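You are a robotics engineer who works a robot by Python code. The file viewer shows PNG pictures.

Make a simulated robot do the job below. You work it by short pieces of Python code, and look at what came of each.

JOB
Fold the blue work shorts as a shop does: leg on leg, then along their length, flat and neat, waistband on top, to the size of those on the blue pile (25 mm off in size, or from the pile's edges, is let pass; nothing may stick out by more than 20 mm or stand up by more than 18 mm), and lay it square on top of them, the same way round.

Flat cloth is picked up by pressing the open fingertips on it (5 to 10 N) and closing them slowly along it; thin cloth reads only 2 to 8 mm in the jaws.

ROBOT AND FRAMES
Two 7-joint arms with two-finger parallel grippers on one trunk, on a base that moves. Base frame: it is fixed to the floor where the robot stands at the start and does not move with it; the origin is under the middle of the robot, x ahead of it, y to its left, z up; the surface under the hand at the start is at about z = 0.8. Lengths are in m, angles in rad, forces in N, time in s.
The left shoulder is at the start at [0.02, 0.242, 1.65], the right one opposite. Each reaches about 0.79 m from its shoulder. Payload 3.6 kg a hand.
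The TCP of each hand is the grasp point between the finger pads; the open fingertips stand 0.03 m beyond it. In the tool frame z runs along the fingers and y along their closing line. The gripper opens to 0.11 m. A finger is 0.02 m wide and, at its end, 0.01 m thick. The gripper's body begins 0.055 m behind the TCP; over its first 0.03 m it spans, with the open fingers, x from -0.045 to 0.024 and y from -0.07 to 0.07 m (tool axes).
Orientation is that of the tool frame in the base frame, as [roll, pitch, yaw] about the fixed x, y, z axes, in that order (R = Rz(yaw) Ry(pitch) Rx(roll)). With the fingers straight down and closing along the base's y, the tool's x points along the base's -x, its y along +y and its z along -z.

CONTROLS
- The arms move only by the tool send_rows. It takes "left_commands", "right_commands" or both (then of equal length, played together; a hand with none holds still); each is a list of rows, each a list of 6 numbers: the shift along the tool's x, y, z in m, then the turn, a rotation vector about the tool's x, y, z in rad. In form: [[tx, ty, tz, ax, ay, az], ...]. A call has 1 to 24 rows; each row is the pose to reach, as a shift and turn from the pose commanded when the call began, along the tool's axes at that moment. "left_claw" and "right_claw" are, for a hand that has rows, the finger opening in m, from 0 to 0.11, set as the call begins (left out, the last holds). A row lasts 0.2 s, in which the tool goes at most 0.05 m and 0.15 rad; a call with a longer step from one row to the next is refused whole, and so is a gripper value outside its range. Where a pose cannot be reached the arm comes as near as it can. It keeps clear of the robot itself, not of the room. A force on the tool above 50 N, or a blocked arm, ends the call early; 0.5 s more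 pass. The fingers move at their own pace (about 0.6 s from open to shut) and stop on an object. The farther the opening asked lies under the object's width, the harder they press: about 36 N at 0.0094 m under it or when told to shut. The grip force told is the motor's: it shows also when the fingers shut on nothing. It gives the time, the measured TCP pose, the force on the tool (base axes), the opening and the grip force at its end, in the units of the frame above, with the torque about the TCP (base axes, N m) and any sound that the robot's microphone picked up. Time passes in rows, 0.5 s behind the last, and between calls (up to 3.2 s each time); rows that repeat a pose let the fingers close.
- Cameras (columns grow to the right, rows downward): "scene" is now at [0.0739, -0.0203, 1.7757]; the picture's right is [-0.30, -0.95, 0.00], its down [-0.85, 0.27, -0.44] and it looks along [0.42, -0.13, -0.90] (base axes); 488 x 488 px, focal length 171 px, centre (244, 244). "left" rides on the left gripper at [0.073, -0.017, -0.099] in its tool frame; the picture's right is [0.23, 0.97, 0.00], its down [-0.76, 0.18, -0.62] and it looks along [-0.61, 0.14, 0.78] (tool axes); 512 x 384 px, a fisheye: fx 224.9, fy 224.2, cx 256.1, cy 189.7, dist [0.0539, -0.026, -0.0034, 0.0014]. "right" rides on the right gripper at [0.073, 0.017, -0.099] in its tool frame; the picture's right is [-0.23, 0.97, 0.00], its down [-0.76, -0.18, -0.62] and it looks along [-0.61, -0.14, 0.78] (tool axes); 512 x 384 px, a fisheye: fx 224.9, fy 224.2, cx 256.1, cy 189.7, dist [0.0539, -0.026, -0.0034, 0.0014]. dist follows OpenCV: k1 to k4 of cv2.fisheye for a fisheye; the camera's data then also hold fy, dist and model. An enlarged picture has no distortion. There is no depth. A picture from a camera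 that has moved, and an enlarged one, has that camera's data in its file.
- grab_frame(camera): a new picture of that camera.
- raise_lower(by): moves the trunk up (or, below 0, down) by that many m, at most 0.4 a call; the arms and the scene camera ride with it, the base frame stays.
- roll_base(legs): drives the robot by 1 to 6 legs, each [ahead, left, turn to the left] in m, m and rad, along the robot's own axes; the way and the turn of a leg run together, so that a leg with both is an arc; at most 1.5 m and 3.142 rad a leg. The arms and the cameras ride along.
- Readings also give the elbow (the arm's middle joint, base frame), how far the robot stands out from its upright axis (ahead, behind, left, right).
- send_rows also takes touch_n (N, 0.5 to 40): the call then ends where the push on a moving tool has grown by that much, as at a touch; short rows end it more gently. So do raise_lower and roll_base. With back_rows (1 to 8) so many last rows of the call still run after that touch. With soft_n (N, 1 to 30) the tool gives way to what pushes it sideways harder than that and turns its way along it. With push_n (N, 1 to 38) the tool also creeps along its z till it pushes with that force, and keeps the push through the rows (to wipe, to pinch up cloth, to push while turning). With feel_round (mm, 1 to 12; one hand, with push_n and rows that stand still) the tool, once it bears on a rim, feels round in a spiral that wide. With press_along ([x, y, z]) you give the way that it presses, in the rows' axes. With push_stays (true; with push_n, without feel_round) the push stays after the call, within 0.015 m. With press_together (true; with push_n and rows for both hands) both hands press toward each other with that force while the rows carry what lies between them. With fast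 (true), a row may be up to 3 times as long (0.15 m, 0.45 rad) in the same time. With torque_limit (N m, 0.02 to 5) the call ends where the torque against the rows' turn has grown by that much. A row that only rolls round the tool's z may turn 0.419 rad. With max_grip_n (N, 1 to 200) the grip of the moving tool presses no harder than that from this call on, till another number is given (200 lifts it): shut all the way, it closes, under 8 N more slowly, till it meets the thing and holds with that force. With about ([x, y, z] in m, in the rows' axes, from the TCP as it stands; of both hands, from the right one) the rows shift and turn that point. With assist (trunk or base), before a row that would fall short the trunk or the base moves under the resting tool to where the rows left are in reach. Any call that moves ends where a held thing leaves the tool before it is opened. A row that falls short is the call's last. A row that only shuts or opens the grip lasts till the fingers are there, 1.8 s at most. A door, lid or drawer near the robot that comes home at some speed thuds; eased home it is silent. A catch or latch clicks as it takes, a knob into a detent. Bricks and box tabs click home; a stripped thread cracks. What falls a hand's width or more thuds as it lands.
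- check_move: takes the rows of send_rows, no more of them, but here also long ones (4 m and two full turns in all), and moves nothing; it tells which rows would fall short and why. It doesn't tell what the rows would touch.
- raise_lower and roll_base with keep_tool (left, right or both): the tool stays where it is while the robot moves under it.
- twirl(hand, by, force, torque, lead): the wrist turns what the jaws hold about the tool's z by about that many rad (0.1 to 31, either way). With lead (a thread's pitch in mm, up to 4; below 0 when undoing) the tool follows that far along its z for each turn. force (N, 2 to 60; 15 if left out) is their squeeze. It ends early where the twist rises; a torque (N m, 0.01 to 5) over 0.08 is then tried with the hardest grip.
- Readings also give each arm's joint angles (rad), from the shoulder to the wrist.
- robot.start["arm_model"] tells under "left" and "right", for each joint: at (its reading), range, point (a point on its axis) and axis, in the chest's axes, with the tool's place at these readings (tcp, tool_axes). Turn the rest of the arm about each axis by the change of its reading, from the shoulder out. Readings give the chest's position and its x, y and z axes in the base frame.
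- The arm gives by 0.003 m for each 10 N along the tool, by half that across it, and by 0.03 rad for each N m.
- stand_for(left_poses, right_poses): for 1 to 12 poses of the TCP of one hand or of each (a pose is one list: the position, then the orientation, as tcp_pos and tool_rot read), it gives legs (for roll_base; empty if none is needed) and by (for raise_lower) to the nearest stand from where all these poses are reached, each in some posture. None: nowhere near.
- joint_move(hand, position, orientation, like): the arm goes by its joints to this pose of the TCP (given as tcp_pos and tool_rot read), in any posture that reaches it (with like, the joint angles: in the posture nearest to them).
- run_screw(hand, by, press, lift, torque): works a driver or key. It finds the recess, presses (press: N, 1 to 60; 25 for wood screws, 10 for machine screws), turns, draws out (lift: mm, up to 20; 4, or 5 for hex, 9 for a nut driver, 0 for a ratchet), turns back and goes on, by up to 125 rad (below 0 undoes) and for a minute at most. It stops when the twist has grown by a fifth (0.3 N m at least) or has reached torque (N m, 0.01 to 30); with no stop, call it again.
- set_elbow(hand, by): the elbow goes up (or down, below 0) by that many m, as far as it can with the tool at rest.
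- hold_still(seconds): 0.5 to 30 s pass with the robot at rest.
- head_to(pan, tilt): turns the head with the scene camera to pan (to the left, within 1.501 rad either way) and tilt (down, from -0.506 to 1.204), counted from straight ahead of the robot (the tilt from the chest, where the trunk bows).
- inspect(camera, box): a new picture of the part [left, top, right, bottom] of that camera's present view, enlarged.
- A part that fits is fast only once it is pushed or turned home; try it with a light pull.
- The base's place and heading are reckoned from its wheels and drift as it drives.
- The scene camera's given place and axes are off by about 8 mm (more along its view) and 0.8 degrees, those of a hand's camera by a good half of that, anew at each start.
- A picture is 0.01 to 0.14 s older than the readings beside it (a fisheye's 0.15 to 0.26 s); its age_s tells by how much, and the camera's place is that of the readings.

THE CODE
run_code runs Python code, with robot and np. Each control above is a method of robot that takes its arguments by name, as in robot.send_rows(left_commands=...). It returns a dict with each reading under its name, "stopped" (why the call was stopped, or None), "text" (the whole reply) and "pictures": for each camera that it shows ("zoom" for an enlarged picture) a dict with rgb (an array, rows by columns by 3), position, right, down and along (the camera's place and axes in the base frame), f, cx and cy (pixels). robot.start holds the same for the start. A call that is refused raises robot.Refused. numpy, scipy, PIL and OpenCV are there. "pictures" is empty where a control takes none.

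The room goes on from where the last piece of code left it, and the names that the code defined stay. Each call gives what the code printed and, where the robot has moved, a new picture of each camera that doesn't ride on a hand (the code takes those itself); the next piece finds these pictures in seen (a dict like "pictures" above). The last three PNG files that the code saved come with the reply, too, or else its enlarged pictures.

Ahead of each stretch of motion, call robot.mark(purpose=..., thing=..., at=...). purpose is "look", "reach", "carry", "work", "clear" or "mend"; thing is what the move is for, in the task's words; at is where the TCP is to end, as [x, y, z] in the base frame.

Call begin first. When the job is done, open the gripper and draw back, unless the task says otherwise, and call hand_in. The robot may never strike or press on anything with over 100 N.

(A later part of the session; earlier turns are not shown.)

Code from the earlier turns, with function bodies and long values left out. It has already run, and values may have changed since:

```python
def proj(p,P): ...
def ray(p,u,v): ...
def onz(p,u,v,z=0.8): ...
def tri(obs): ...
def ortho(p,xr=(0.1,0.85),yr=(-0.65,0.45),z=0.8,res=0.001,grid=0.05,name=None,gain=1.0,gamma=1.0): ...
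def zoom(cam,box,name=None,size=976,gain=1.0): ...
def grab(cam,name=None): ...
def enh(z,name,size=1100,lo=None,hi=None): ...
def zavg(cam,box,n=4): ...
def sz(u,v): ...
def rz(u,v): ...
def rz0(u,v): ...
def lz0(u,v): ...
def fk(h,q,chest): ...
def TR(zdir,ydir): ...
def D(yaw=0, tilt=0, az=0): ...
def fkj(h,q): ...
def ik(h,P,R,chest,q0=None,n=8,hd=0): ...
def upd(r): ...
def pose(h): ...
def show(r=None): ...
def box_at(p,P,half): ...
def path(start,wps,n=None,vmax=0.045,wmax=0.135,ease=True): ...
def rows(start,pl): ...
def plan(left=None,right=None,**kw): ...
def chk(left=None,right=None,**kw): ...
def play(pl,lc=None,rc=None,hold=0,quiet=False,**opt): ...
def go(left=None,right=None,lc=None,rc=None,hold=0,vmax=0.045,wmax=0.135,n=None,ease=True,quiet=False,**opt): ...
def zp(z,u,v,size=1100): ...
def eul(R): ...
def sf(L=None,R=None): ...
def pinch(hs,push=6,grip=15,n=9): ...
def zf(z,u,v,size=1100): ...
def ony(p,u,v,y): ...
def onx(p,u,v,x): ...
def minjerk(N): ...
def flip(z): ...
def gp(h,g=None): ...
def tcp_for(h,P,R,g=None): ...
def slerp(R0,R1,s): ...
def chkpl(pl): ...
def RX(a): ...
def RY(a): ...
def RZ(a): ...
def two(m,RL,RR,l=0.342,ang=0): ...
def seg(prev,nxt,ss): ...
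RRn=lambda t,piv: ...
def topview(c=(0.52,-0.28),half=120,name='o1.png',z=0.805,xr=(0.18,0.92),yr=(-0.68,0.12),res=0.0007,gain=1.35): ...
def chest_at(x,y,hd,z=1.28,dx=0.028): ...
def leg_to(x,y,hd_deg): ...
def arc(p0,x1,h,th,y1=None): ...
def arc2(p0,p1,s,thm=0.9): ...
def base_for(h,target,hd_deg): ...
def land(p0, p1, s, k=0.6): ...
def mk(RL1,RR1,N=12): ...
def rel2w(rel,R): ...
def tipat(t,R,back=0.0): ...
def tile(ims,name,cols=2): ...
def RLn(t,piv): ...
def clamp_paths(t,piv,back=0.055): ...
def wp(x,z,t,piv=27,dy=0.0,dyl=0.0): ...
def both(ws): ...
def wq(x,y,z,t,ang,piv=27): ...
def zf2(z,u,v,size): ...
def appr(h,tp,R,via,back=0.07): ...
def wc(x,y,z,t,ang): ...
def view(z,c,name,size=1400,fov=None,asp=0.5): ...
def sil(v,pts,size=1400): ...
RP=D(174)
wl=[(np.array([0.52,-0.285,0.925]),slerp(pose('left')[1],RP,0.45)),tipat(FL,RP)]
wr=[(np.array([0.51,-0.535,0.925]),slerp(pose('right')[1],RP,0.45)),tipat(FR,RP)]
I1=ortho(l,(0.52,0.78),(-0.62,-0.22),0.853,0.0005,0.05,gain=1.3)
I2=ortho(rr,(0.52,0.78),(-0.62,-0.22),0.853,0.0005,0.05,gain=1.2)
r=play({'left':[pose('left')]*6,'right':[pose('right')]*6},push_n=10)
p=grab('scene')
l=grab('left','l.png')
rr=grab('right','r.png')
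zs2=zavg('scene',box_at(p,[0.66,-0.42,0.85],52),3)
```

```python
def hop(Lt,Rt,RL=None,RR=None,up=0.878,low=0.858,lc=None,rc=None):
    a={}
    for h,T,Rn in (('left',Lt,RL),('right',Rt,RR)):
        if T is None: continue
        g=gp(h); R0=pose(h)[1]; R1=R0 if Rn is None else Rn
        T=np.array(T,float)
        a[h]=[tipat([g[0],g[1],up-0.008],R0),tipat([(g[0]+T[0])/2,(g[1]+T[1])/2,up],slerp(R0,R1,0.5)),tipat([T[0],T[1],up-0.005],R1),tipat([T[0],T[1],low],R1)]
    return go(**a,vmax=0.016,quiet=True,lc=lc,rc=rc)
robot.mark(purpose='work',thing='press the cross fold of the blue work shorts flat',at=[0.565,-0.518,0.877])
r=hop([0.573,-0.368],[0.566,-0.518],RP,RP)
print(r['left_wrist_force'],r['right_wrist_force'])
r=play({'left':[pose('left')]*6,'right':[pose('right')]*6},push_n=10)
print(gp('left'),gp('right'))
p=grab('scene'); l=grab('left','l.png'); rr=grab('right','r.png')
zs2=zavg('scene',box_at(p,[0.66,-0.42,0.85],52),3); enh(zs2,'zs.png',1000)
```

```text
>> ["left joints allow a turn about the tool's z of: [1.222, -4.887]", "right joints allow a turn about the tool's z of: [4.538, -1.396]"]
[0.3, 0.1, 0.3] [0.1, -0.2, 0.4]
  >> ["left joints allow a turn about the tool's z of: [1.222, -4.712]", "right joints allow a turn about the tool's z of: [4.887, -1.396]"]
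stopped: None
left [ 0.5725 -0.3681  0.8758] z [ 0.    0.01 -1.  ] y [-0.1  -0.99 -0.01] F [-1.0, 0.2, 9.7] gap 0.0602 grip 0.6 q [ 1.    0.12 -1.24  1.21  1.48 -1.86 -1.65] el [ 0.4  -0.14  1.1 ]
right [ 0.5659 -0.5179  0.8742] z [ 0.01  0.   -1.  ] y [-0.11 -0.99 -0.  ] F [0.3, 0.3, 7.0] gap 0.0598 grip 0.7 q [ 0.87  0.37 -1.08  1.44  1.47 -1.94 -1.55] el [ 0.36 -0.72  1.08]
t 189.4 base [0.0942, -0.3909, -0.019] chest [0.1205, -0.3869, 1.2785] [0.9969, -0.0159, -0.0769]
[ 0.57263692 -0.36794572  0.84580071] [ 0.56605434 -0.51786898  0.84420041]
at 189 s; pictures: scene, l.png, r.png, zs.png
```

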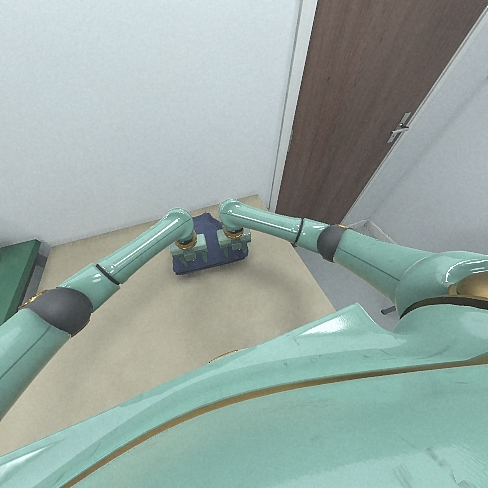

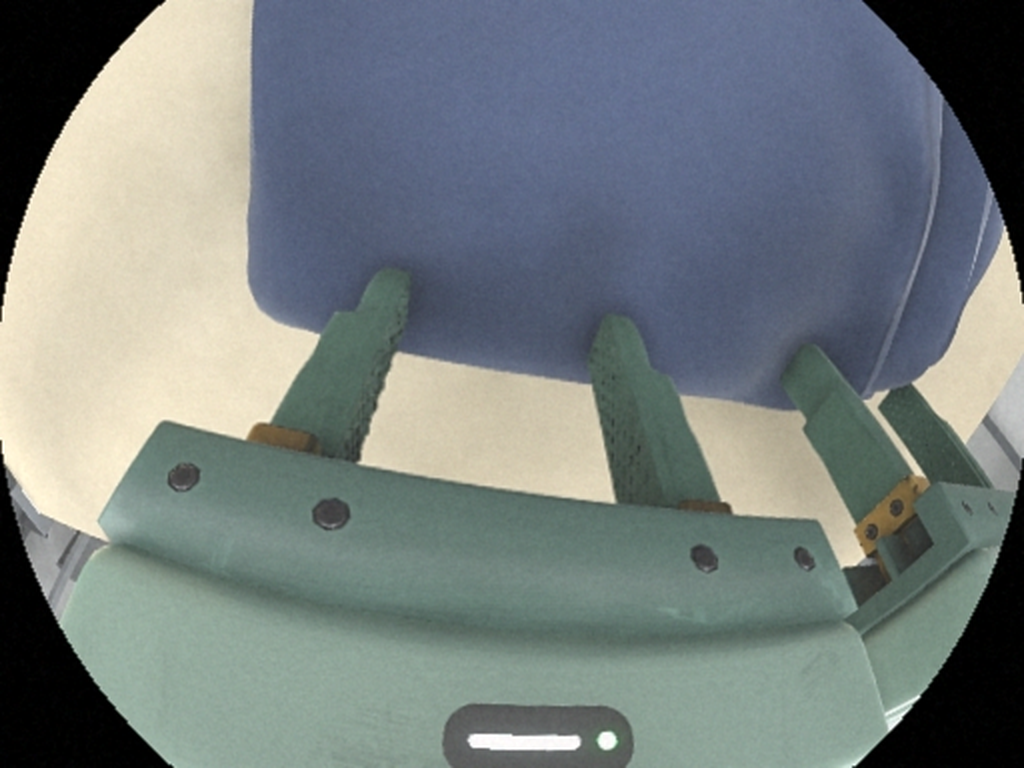

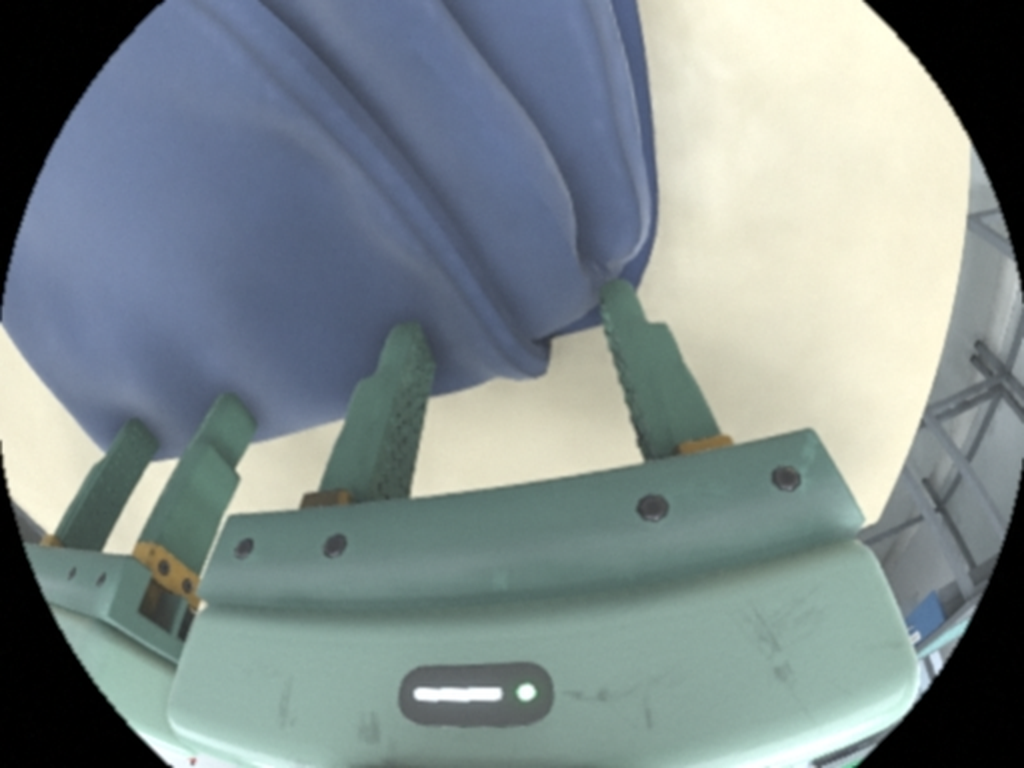

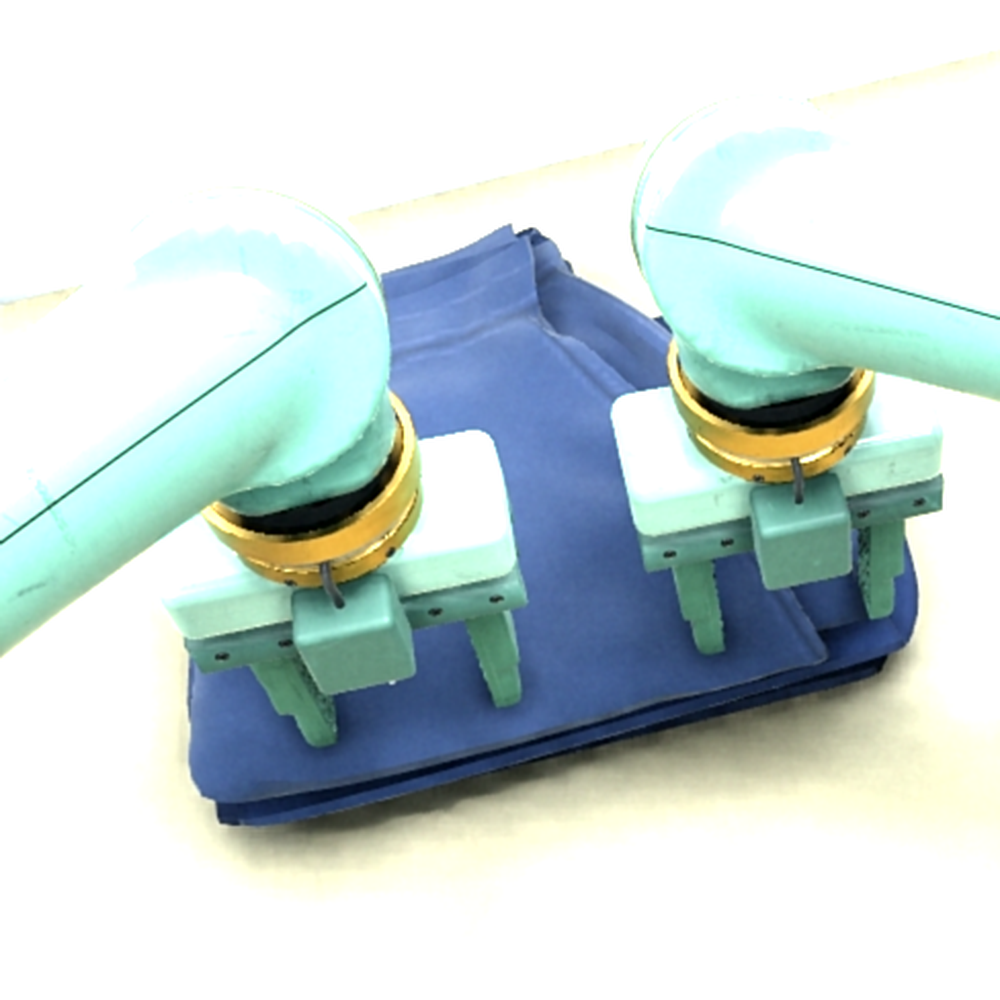

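```python
RH=D(180,14,0)@np.eye(3)
RW=D(180,45,0)
g=gp('left'); g2=gp('right')
wl=[tipat([g[0],g[1],0.872],RP),tipat([0.62,-0.345,0.895],slerp(RP,RW,0.3)),tipat([0.70,-0.31,0.90],slerp(RP,RW,0.7)),tipat([0.76,-0.30,0.90],RW)]
wr=[tipat([g2[0],g2[1],0.872],RP),tipat([0.60,-0.516,0.885],slerp(RP,RH,0.5)),tipat([0.636,-0.513,0.882],RH)]
chk(left=wl,right=wr,vmax=0.03)
robot.mark(purpose='reach',thing='hip edges and waistband of the blue work shorts, to press them flat',at=[0.629,-0.513,0.911])
r=go(left=wl,right=wr,vmax=0.03,lc=0.008,rc=0.028)
p=grab('scene'); l=grab('left','l.png'); rr=grab('right','r.png')
zs2=zavg('scene',box_at(p,[0.66,-0.42,0.85],52),3); enh(zs2,'zs.png',1000)
```

```text
9 rows: every row is in reach
  >> ["left joints allow a turn about the tool's z of: [1.92, -3.665]", "right joints allow a turn about the tool's z of: [4.887, -1.222]"]
stopped: None
left [ 0.7395 -0.299   0.9166] z [ 0.7  -0.   -0.71] y [-0. -1. -0.] F [-2.0, 2.0, 0.0] gap 0.0077 grip 0.0 q [ 1.03  0.26 -1.27  1.16  0.61 -1.17 -1.7 ] el [ 0.4  -0.1   1.11]
right [ 0.6302 -0.5134  0.9074] z [ 0.23 -0.01 -0.97] y [ 0.01 -1.    0.01] F [0.1, -0.4, 0.0] gap 0.028 grip 0.1 q [ 0.95  0.34 -1.07  1.39  1.26 -1.8  -1.74] el [ 0.38 -0.71  1.09]
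t 191.8 base [0.0942, -0.3909, -0.019] chest [0.1222, -0.3872, 1.2783] [0.9968, -0.0159, -0.0783]
at 192 s; pictures: scene, l.png, r.png, zs.png
```

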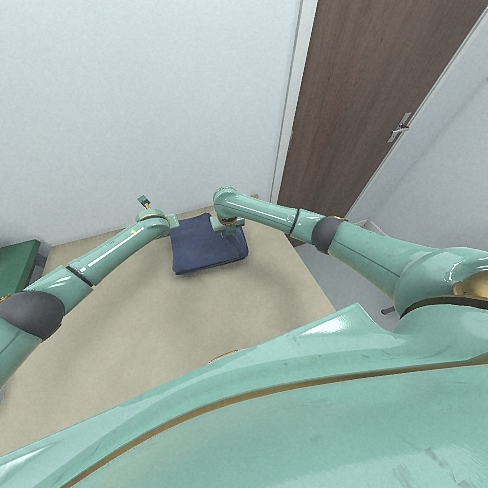

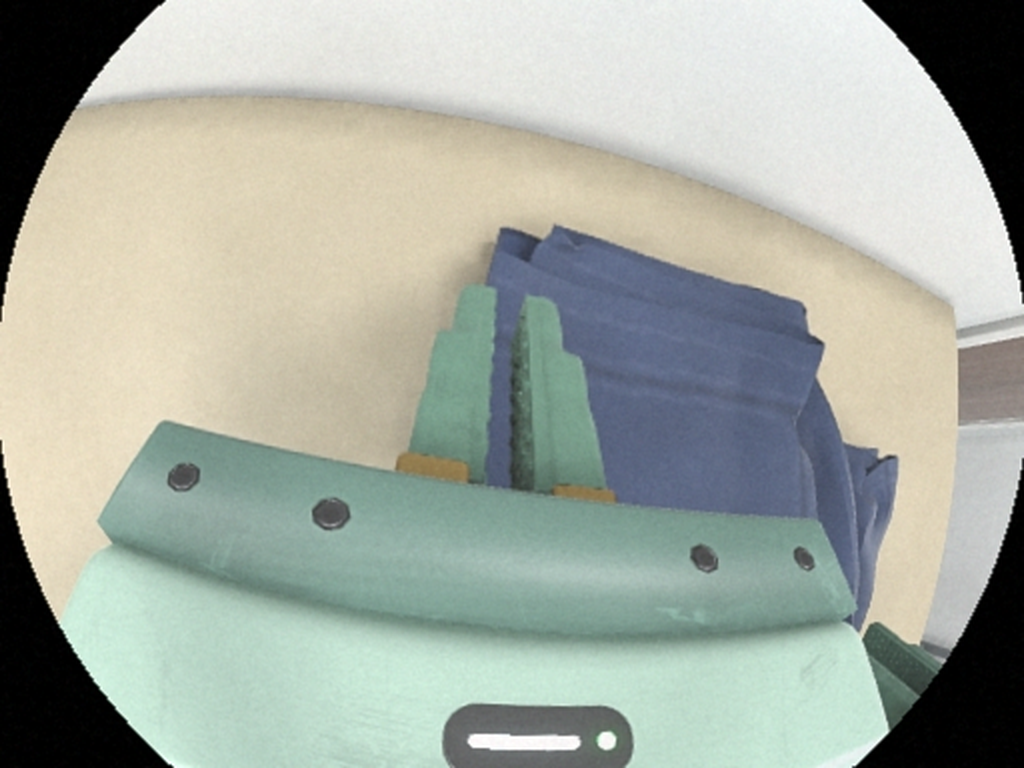

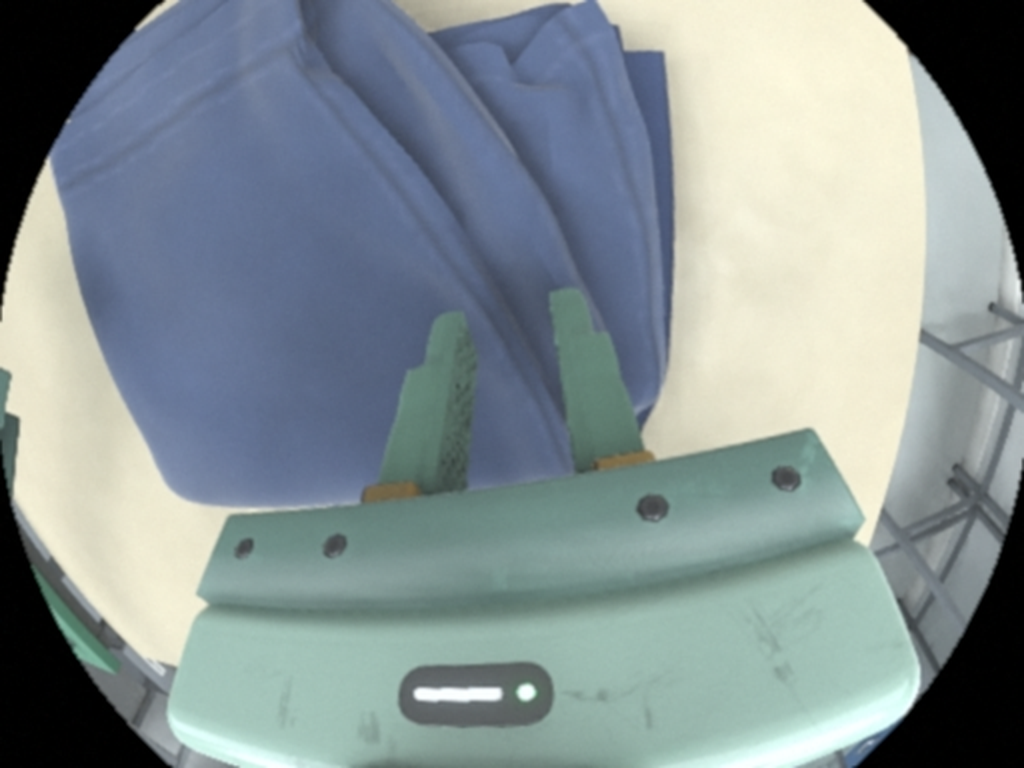

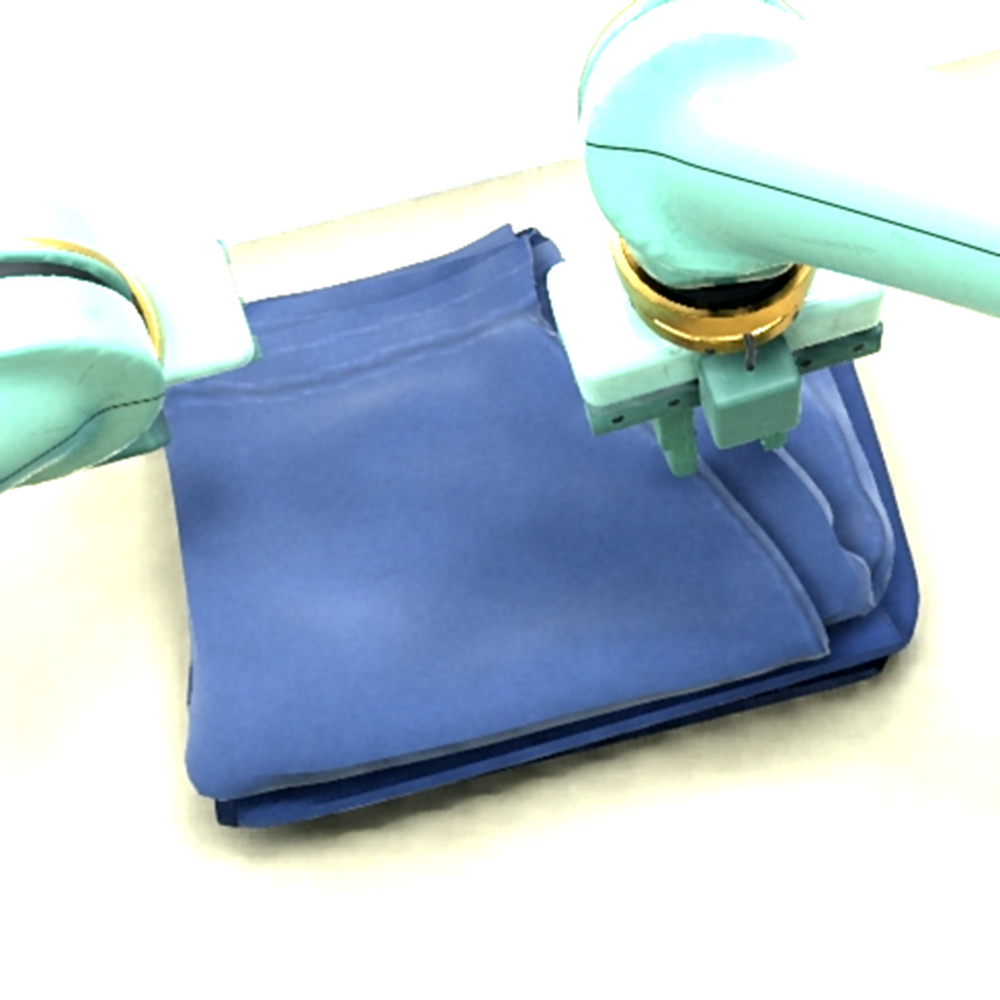

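```python
I1=ortho(l,(0.66,0.86),(-0.62,-0.22),0.853,0.0004,0.02,gain=1.3); I2=ortho(rr,(0.54,0.82),(-0.62,-0.22),0.858,0.0004,0.02,gain=1.2)
tile([I1,I2],'o.png',1)
zl2=zavg('left',[230,90,450,310],4); enh(zl2,'zl.png',1100)
```

```text
at 192 s; pictures: o.png, zl.png
```

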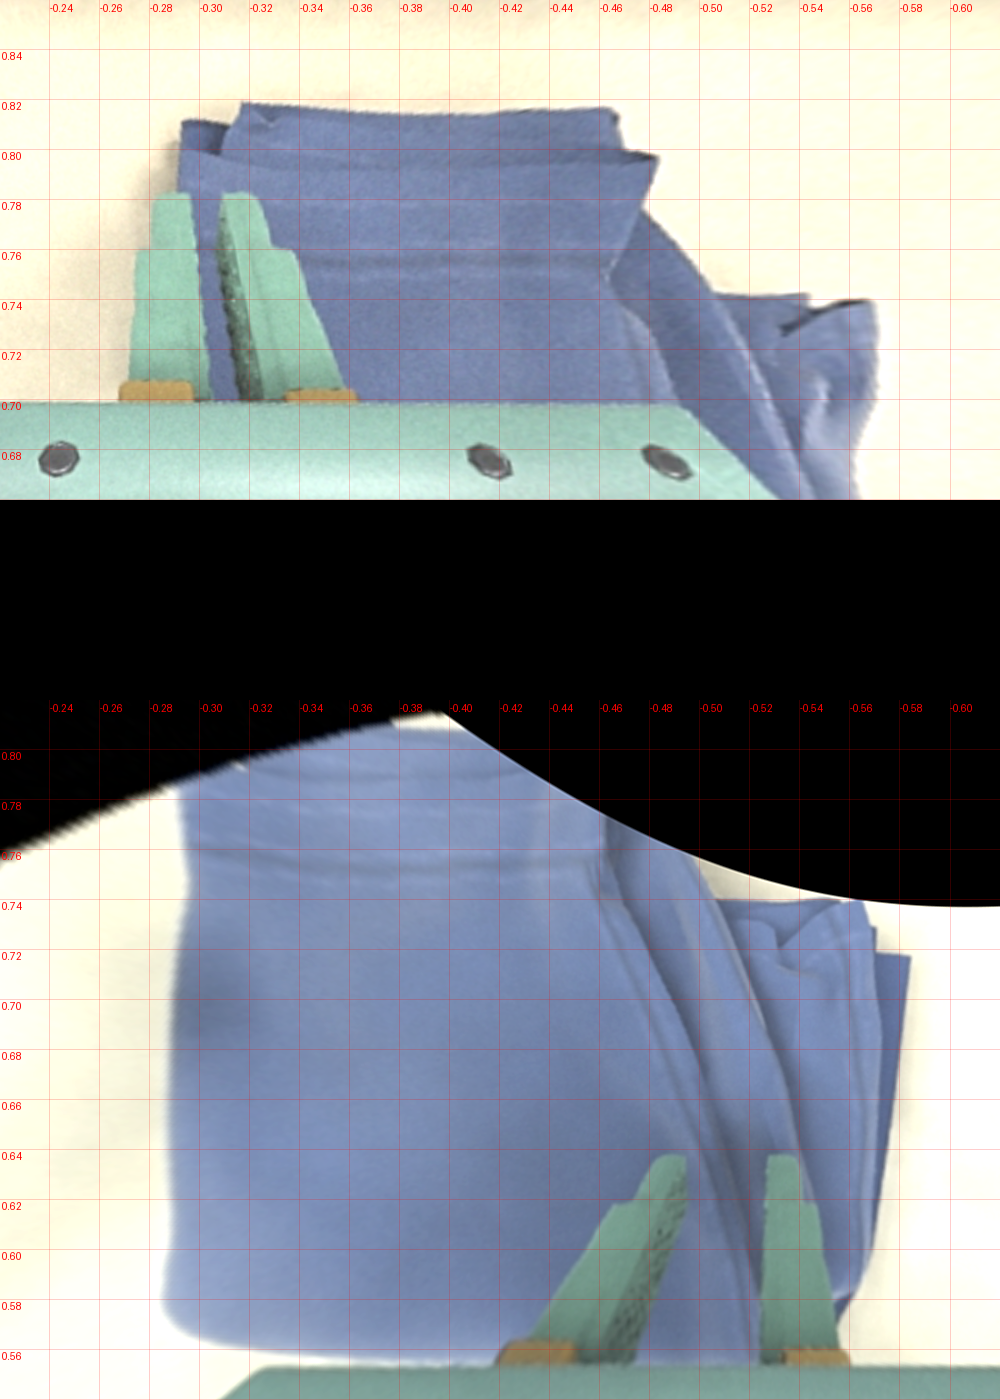

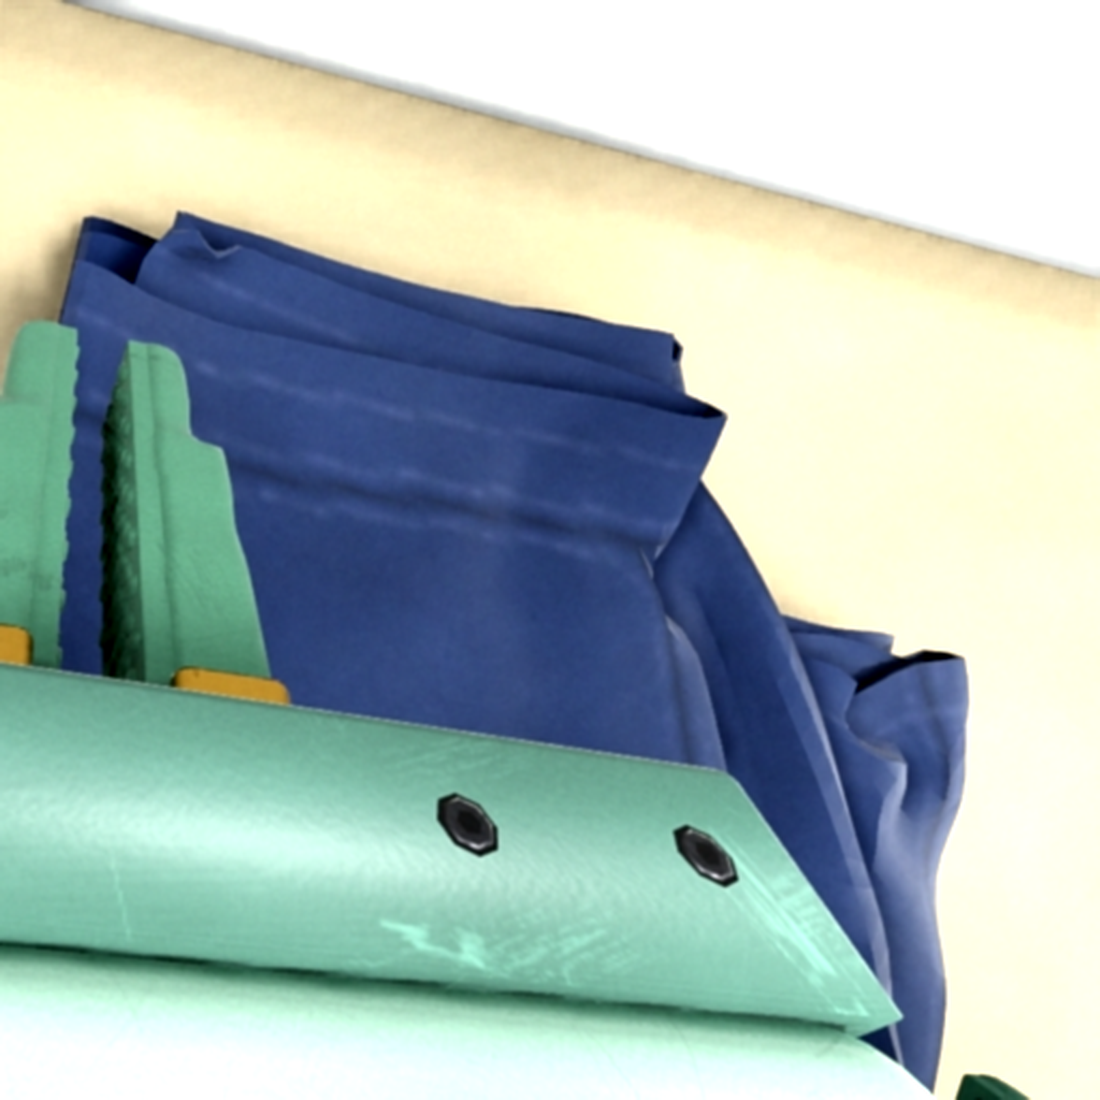

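```python
def press(hs,n=8,rows_=5):
    R=pose(hs[0])[1]
    pa=[float(v) for v in R.T@np.array([0,0,-1.])]
    r=play({h:[pose(h)]*rows_ for h in hs},push_n=n,press_along=pa,quiet=True)
    for h in hs: print(h,gp(h).round(4),r[h+'_wrist_force'])
    return r
robot.mark(purpose='work',thing='press the hip edges of the blue work shorts flat',at=[0.629,-0.513,0.875])
r=go(right=[tipat([0.636,-0.513,0.856],RH)],vmax=0.012,quiet=True); print(r['right_wrist_force'])
r=press(['right'],9)
l=grab('left'); rr=grab('right','r.png')
zl2=zavg('left',[230,90,480,340],3); enh(zl2,'zl.png',1000)
```

```text
>> ["right joints allow a turn about the tool's z of: [4.538, -1.222]"]
[0.0, -0.1, 0.4]
  >> ["right joints allow a turn about the tool's z of: [4.538, -1.222]"]
right [ 0.6356 -0.5126  0.845 ] [0.5, -0.9, 7.1]
at 194 s; pictures: scene, r.png, zl.png
```

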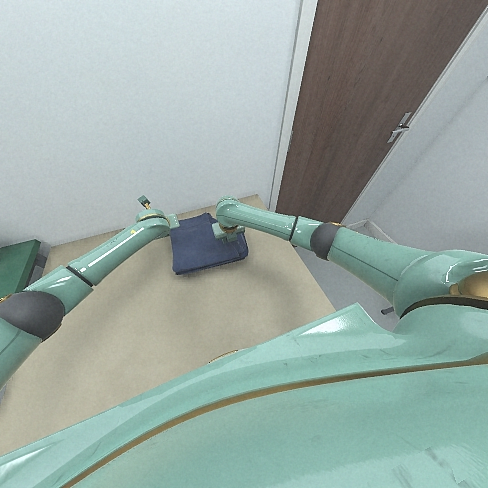

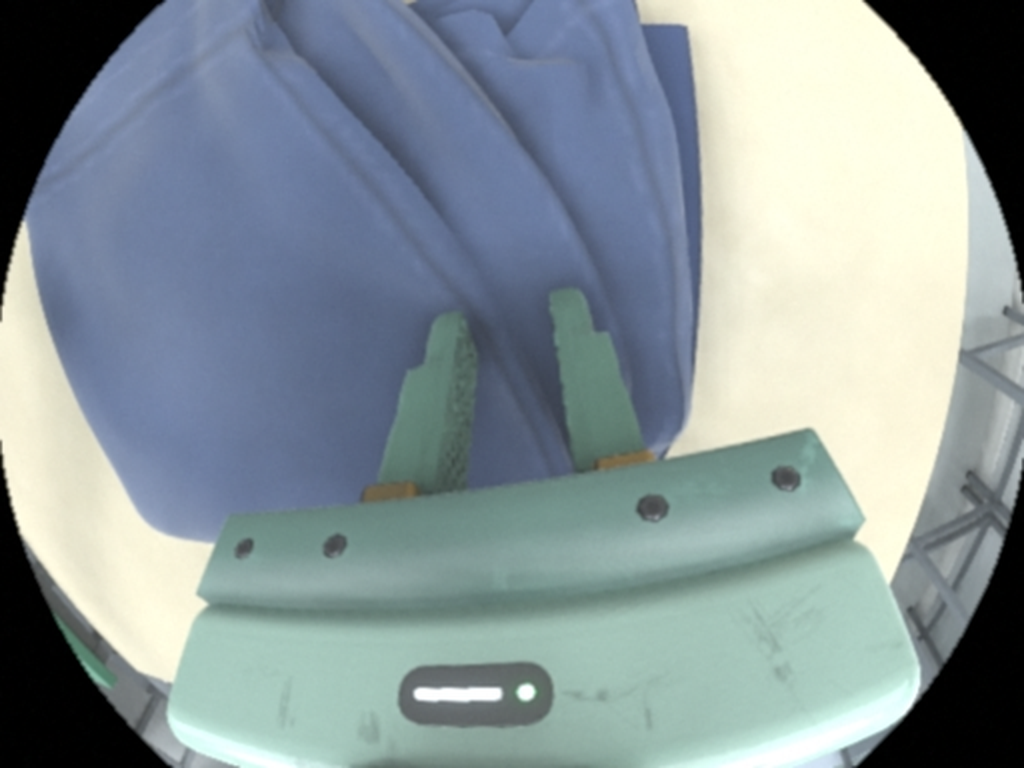

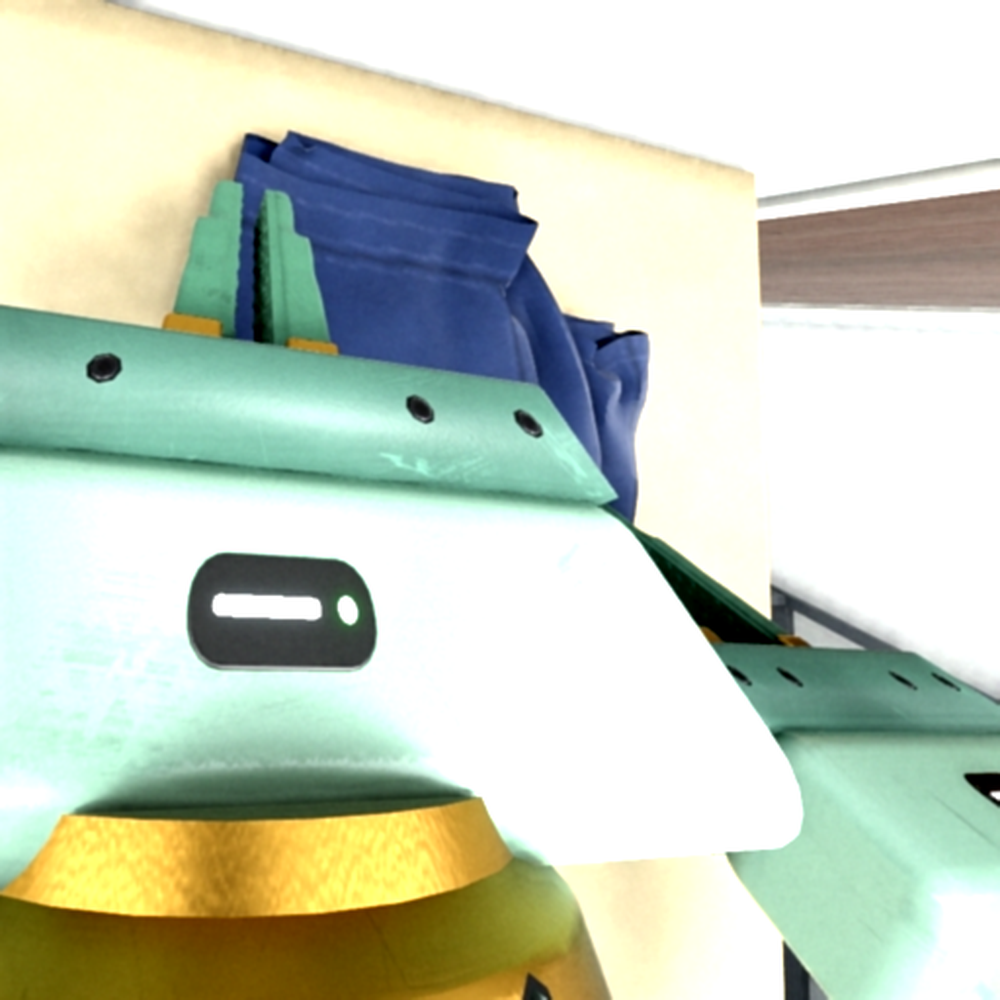

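```python
robot.mark(purpose='work',thing='press the hip edges of the blue work shorts flat',at=[0.677,-0.496,0.872])
r=hop(None,[0.690,-0.497],None,D(180,25,0),low=0.856); print(r['right_wrist_force'])
r=press(['right'],9)
robot.mark(purpose='work',thing='press the hem corner of the blue work shorts flat',at=[0.705,-0.549,0.868])
r=hop(None,[0.721,-0.549],None,D(180,32,0),low=0.862,rc=0.013); print(r['right_wrist_force'])
l=grab('left'); rr=grab('right','r.png')
zl2=zavg('left',[330,130,480,280],3); enh(zl2,'zl.png',1000)
```

```text
>> ["right joints allow a turn about the tool's z of: [3.84, -1.222]"]
[0.3, -0.7, 0.3]
  >> ["right joints allow a turn about the tool's z of: [4.014, -1.222]"]
right [ 0.6902 -0.497   0.8465] [0.7, -1.5, 8.1]
  >> ["right joints allow a turn about the tool's z of: [4.189, -1.222]"]
[0.4, -0.2, 0.0]
at 199 s; pictures: scene, r.png, zl.png
```

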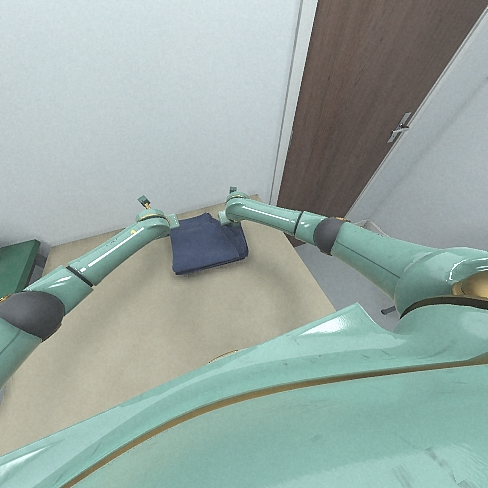

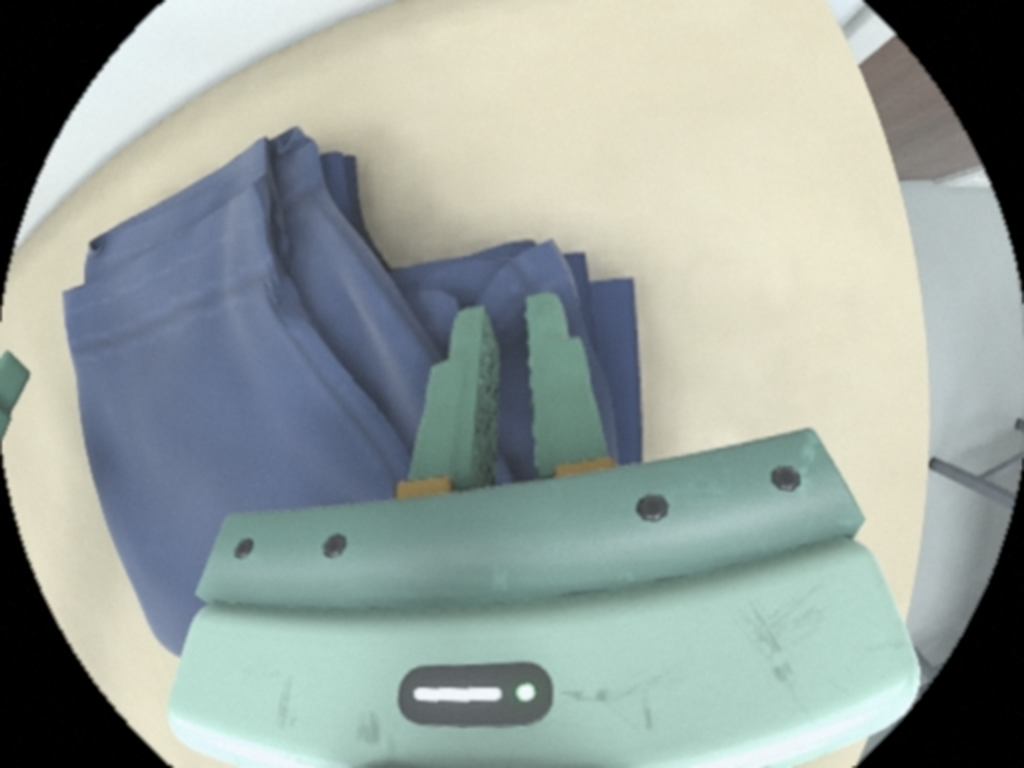

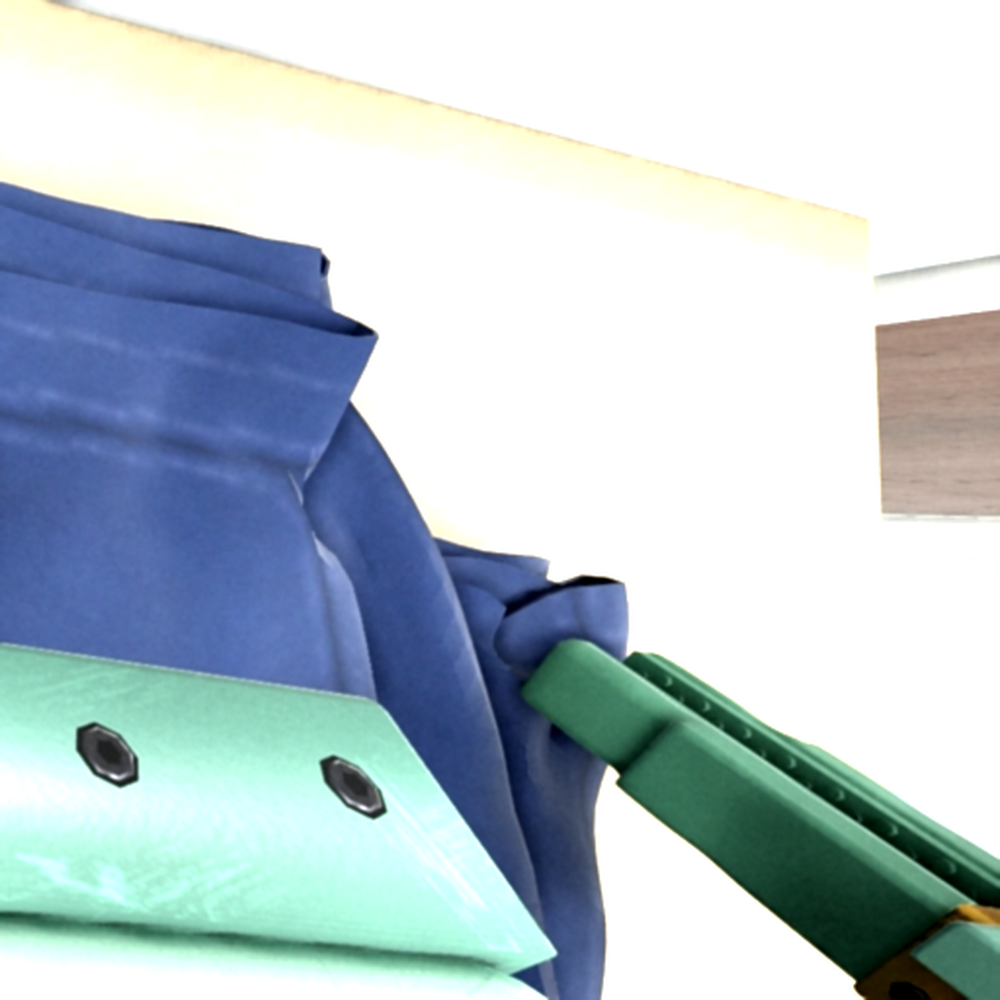

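```python
R32=D(180,32,0)
r=go(right=[tipat([0.730,-0.549,0.862],R32),tipat([0.731,-0.549,0.853],R32)],vmax=0.008,quiet=True)
r=press(['right'],7)
robot.mark(purpose='reach',thing='curled waistband corners of the blue work shorts',at=[0.77,-0.458,0.91])
g=gp('right')
wr=[tipat([g[0],g[1],0.872],R32),tipat([0.755,-0.51,0.892],slerp(R32,RW,0.6)),tipat([0.792,-0.456,0.890],RW)]
wl=[tipat([0.78,-0.298,0.895],RW),tipat([0.797,-0.302,0.885],RW)]
r=go(left=wl,right=wr,vmax=0.025,rc=0.004)
l=grab('left'); rr=grab('right','r.png')
zl2=zavg('left',[230,100,460,270],3); enh(zl2,'zl.png',1000)
zr2=zavg('right',[60,60,340,270],3); enh(zr2,'zr.png',1000)
```

```text
>> ["right joints allow a turn about the tool's z of: [4.363, -1.222]"]
  >> ["right joints allow a turn about the tool's z of: [4.363, -1.222]"]
right [ 0.7315 -0.5485  0.8449] [-0.1, -0.6, 5.2]
  >> ["left joints allow a turn about the tool's z of: [1.571, -4.887]", "right joints allow a turn about the tool's z of: [4.014, -1.396]"]
stopped: None
left [ 0.7764 -0.3022  0.9058] z [ 0.71 -0.   -0.71] y [-0. -1.  0.] F [-2.0, 1.6, 0.5] gap 0.0077 grip 0.2 q [ 1.09  0.13 -1.29  0.85  0.61 -0.96 -1.83] el [ 0.42 -0.14  1.12]
right [ 0.7696 -0.4567  0.9093] z [ 0.71  0.01 -0.71] y [ 0.   -1.   -0.01] F [0.5, -0.4, -0.2] gap 0.0038 grip 0.2 q [ 1.06  0.04 -1.18  0.8   0.53 -0.99 -1.89] el [ 0.4  -0.62  1.11]
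t 203.5 base [0.0942, -0.3909, -0.019] chest [0.1223, -0.387, 1.2782] [0.9968, -0.0159, -0.0784]
at 203 s; pictures: scene, r.png, zl.png, zr.png
```

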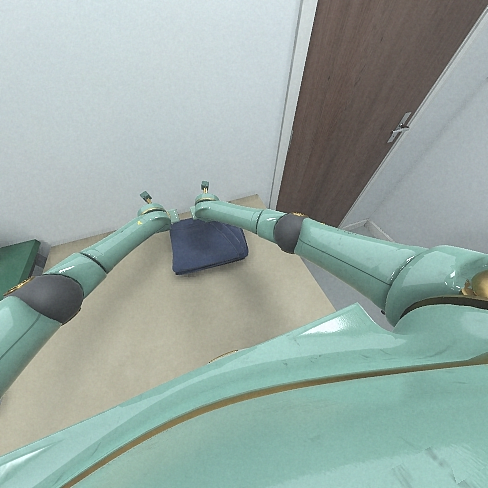

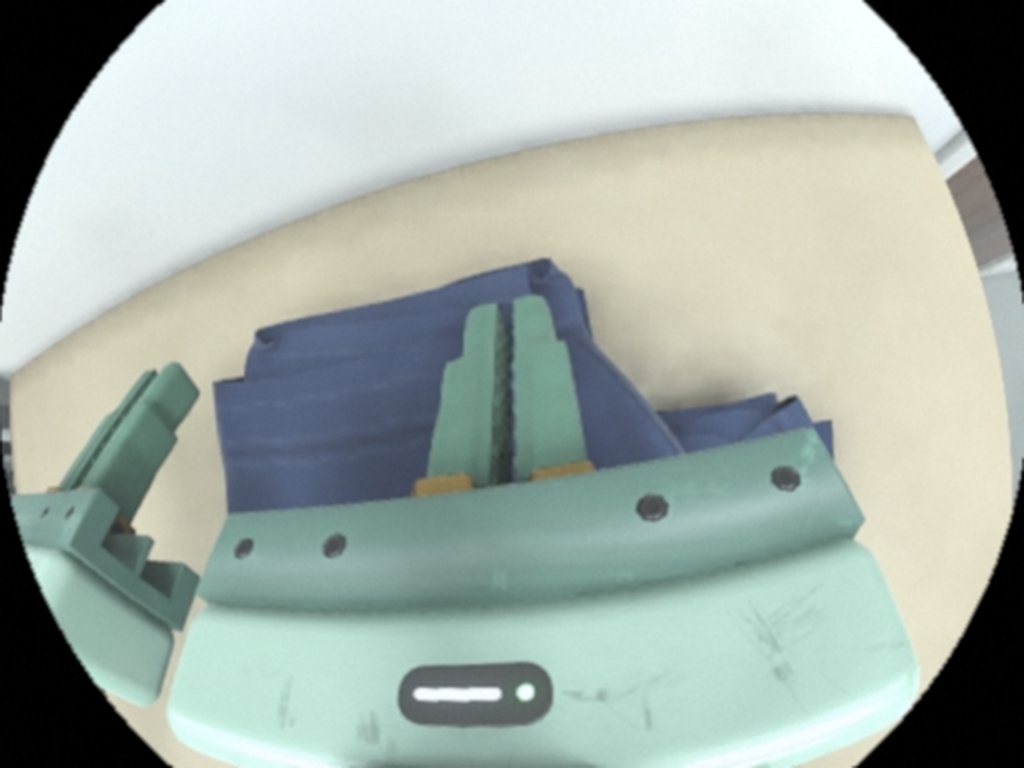

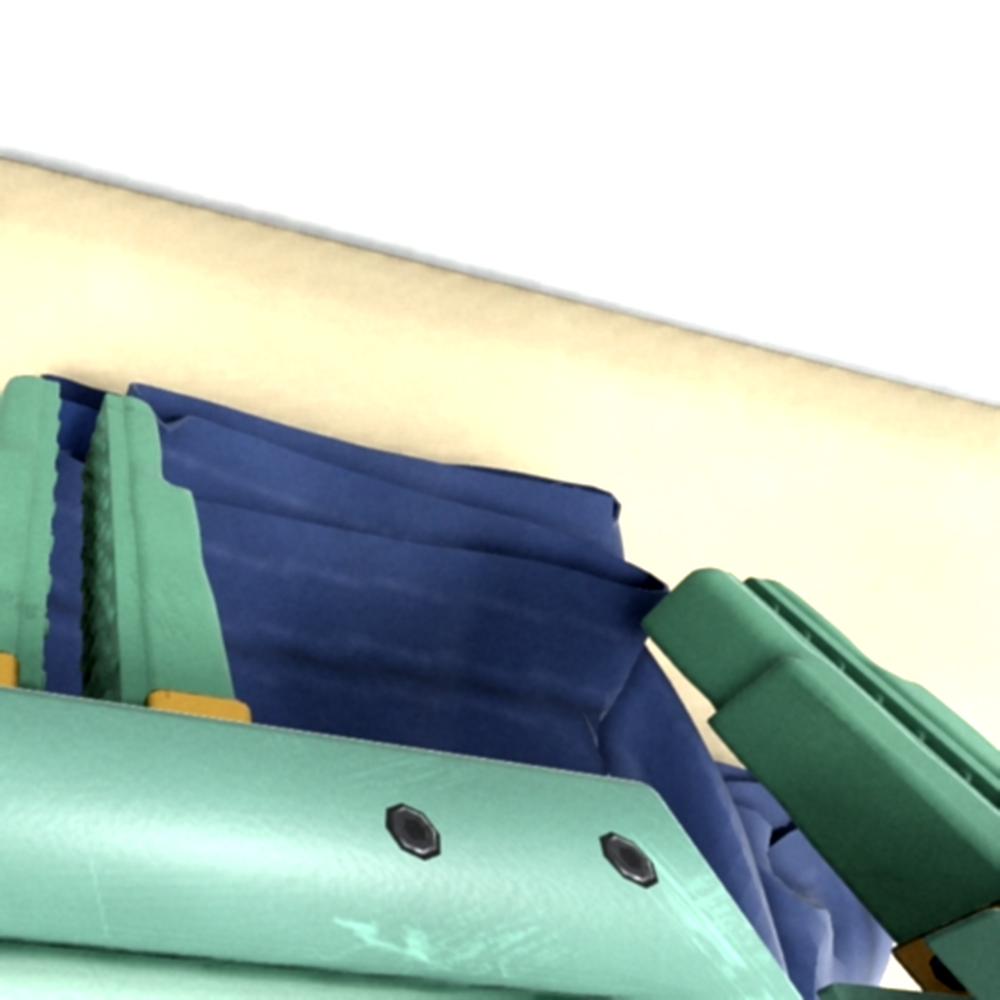

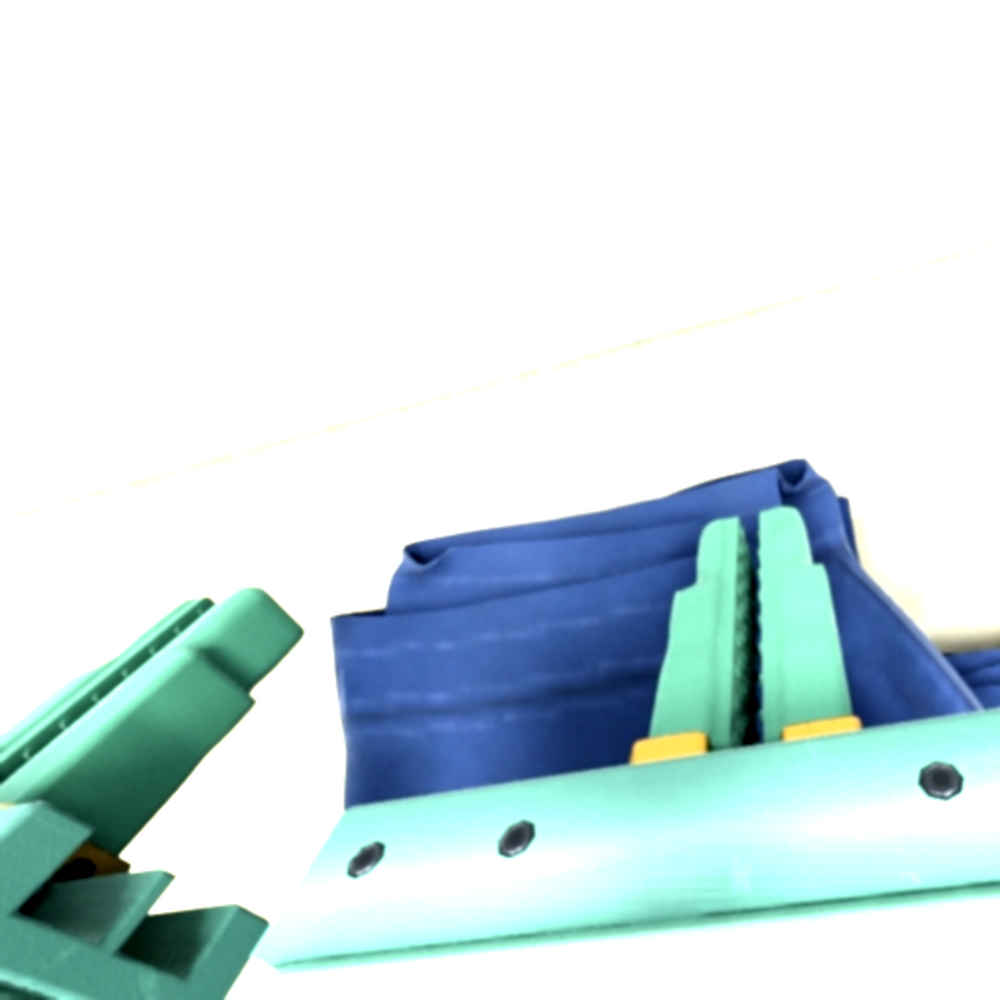

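```python
print('wL top',tri([zp(zl2,62,455,1000),zp(zr2,333,618,1000)]))
print('wL inner',tri([zp(zl2,133,385,1000),zp(zr2,410,546,1000)]))
print('wR inner',tri([zp(zl2,612,495,1000),zp(zr2,780,466,1000)]))
for z in (0.86,0.865,0.87,0.875): print(z,onz(*zp(zl2,668,589,1000),z).round(3))
print(gp('left'),gp('right'))
```

```text
wL top (array([ 0.79660175, -0.30160347,  0.86325994]), [0.0016, 0.0016])
wL inner (array([ 0.82328791, -0.31956371,  0.84602288]), [0.0012, 0.0012])
wR inner (array([ 0.81809531, -0.46408433,  0.85571514]), [0.0017, 0.0017])
0.86 [ 0.791 -0.479  0.86 ]
0.865 [ 0.79  -0.473  0.865]
0.87 [ 0.789 -0.468  0.87 ]
0.875 [ 0.788 -0.462  0.875]
[ 0.79760483 -0.30230416  0.88457868] [ 0.79078377 -0.45654814  0.88805794]
at 203 s; pictures: none, as the robot has not moved
```

```python
robot.mark(purpose='work',thing='press the waistband corners of the blue work shorts flat',at=[0.769,-0.458,0.872])
r=go(left=[tipat([0.796,-0.303,0.860],RW)],right=[tipat([0.790,-0.458,0.860],RW)],vmax=0.010,quiet=True); print(r['left_wrist_force'],r['right_wrist_force'])
r=press(['left','right'],8,6)
l=grab('left'); rr=grab('right')
zl2=zavg('left',[230,100,460,270],3); enh(zl2,'zl.png',1000)
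zr2=zavg('right',[60,60,340,270],3); enh(zr2,'zr.png',1000)
```

```text
>> ["left joints allow a turn about the tool's z of: [1.396, -5.76]", "right joints allow a turn about the tool's z of: [4.887, -1.396]"]
[-2.1, 1.7, 0.6] [0.5, -0.3, -0.2]
  >> ["left joints allow a turn about the tool's z of: [1.396, -5.76]", "right joints allow a turn about the tool's z of: [5.585, -1.222]"]
left [ 0.7949 -0.3029  0.8433] [-1.6, 1.5, 1.0]
right [ 0.7903 -0.4576  0.8483] [0.6, -0.9, 6.9]
at 206 s; pictures: scene, zl.png, zr.png
```

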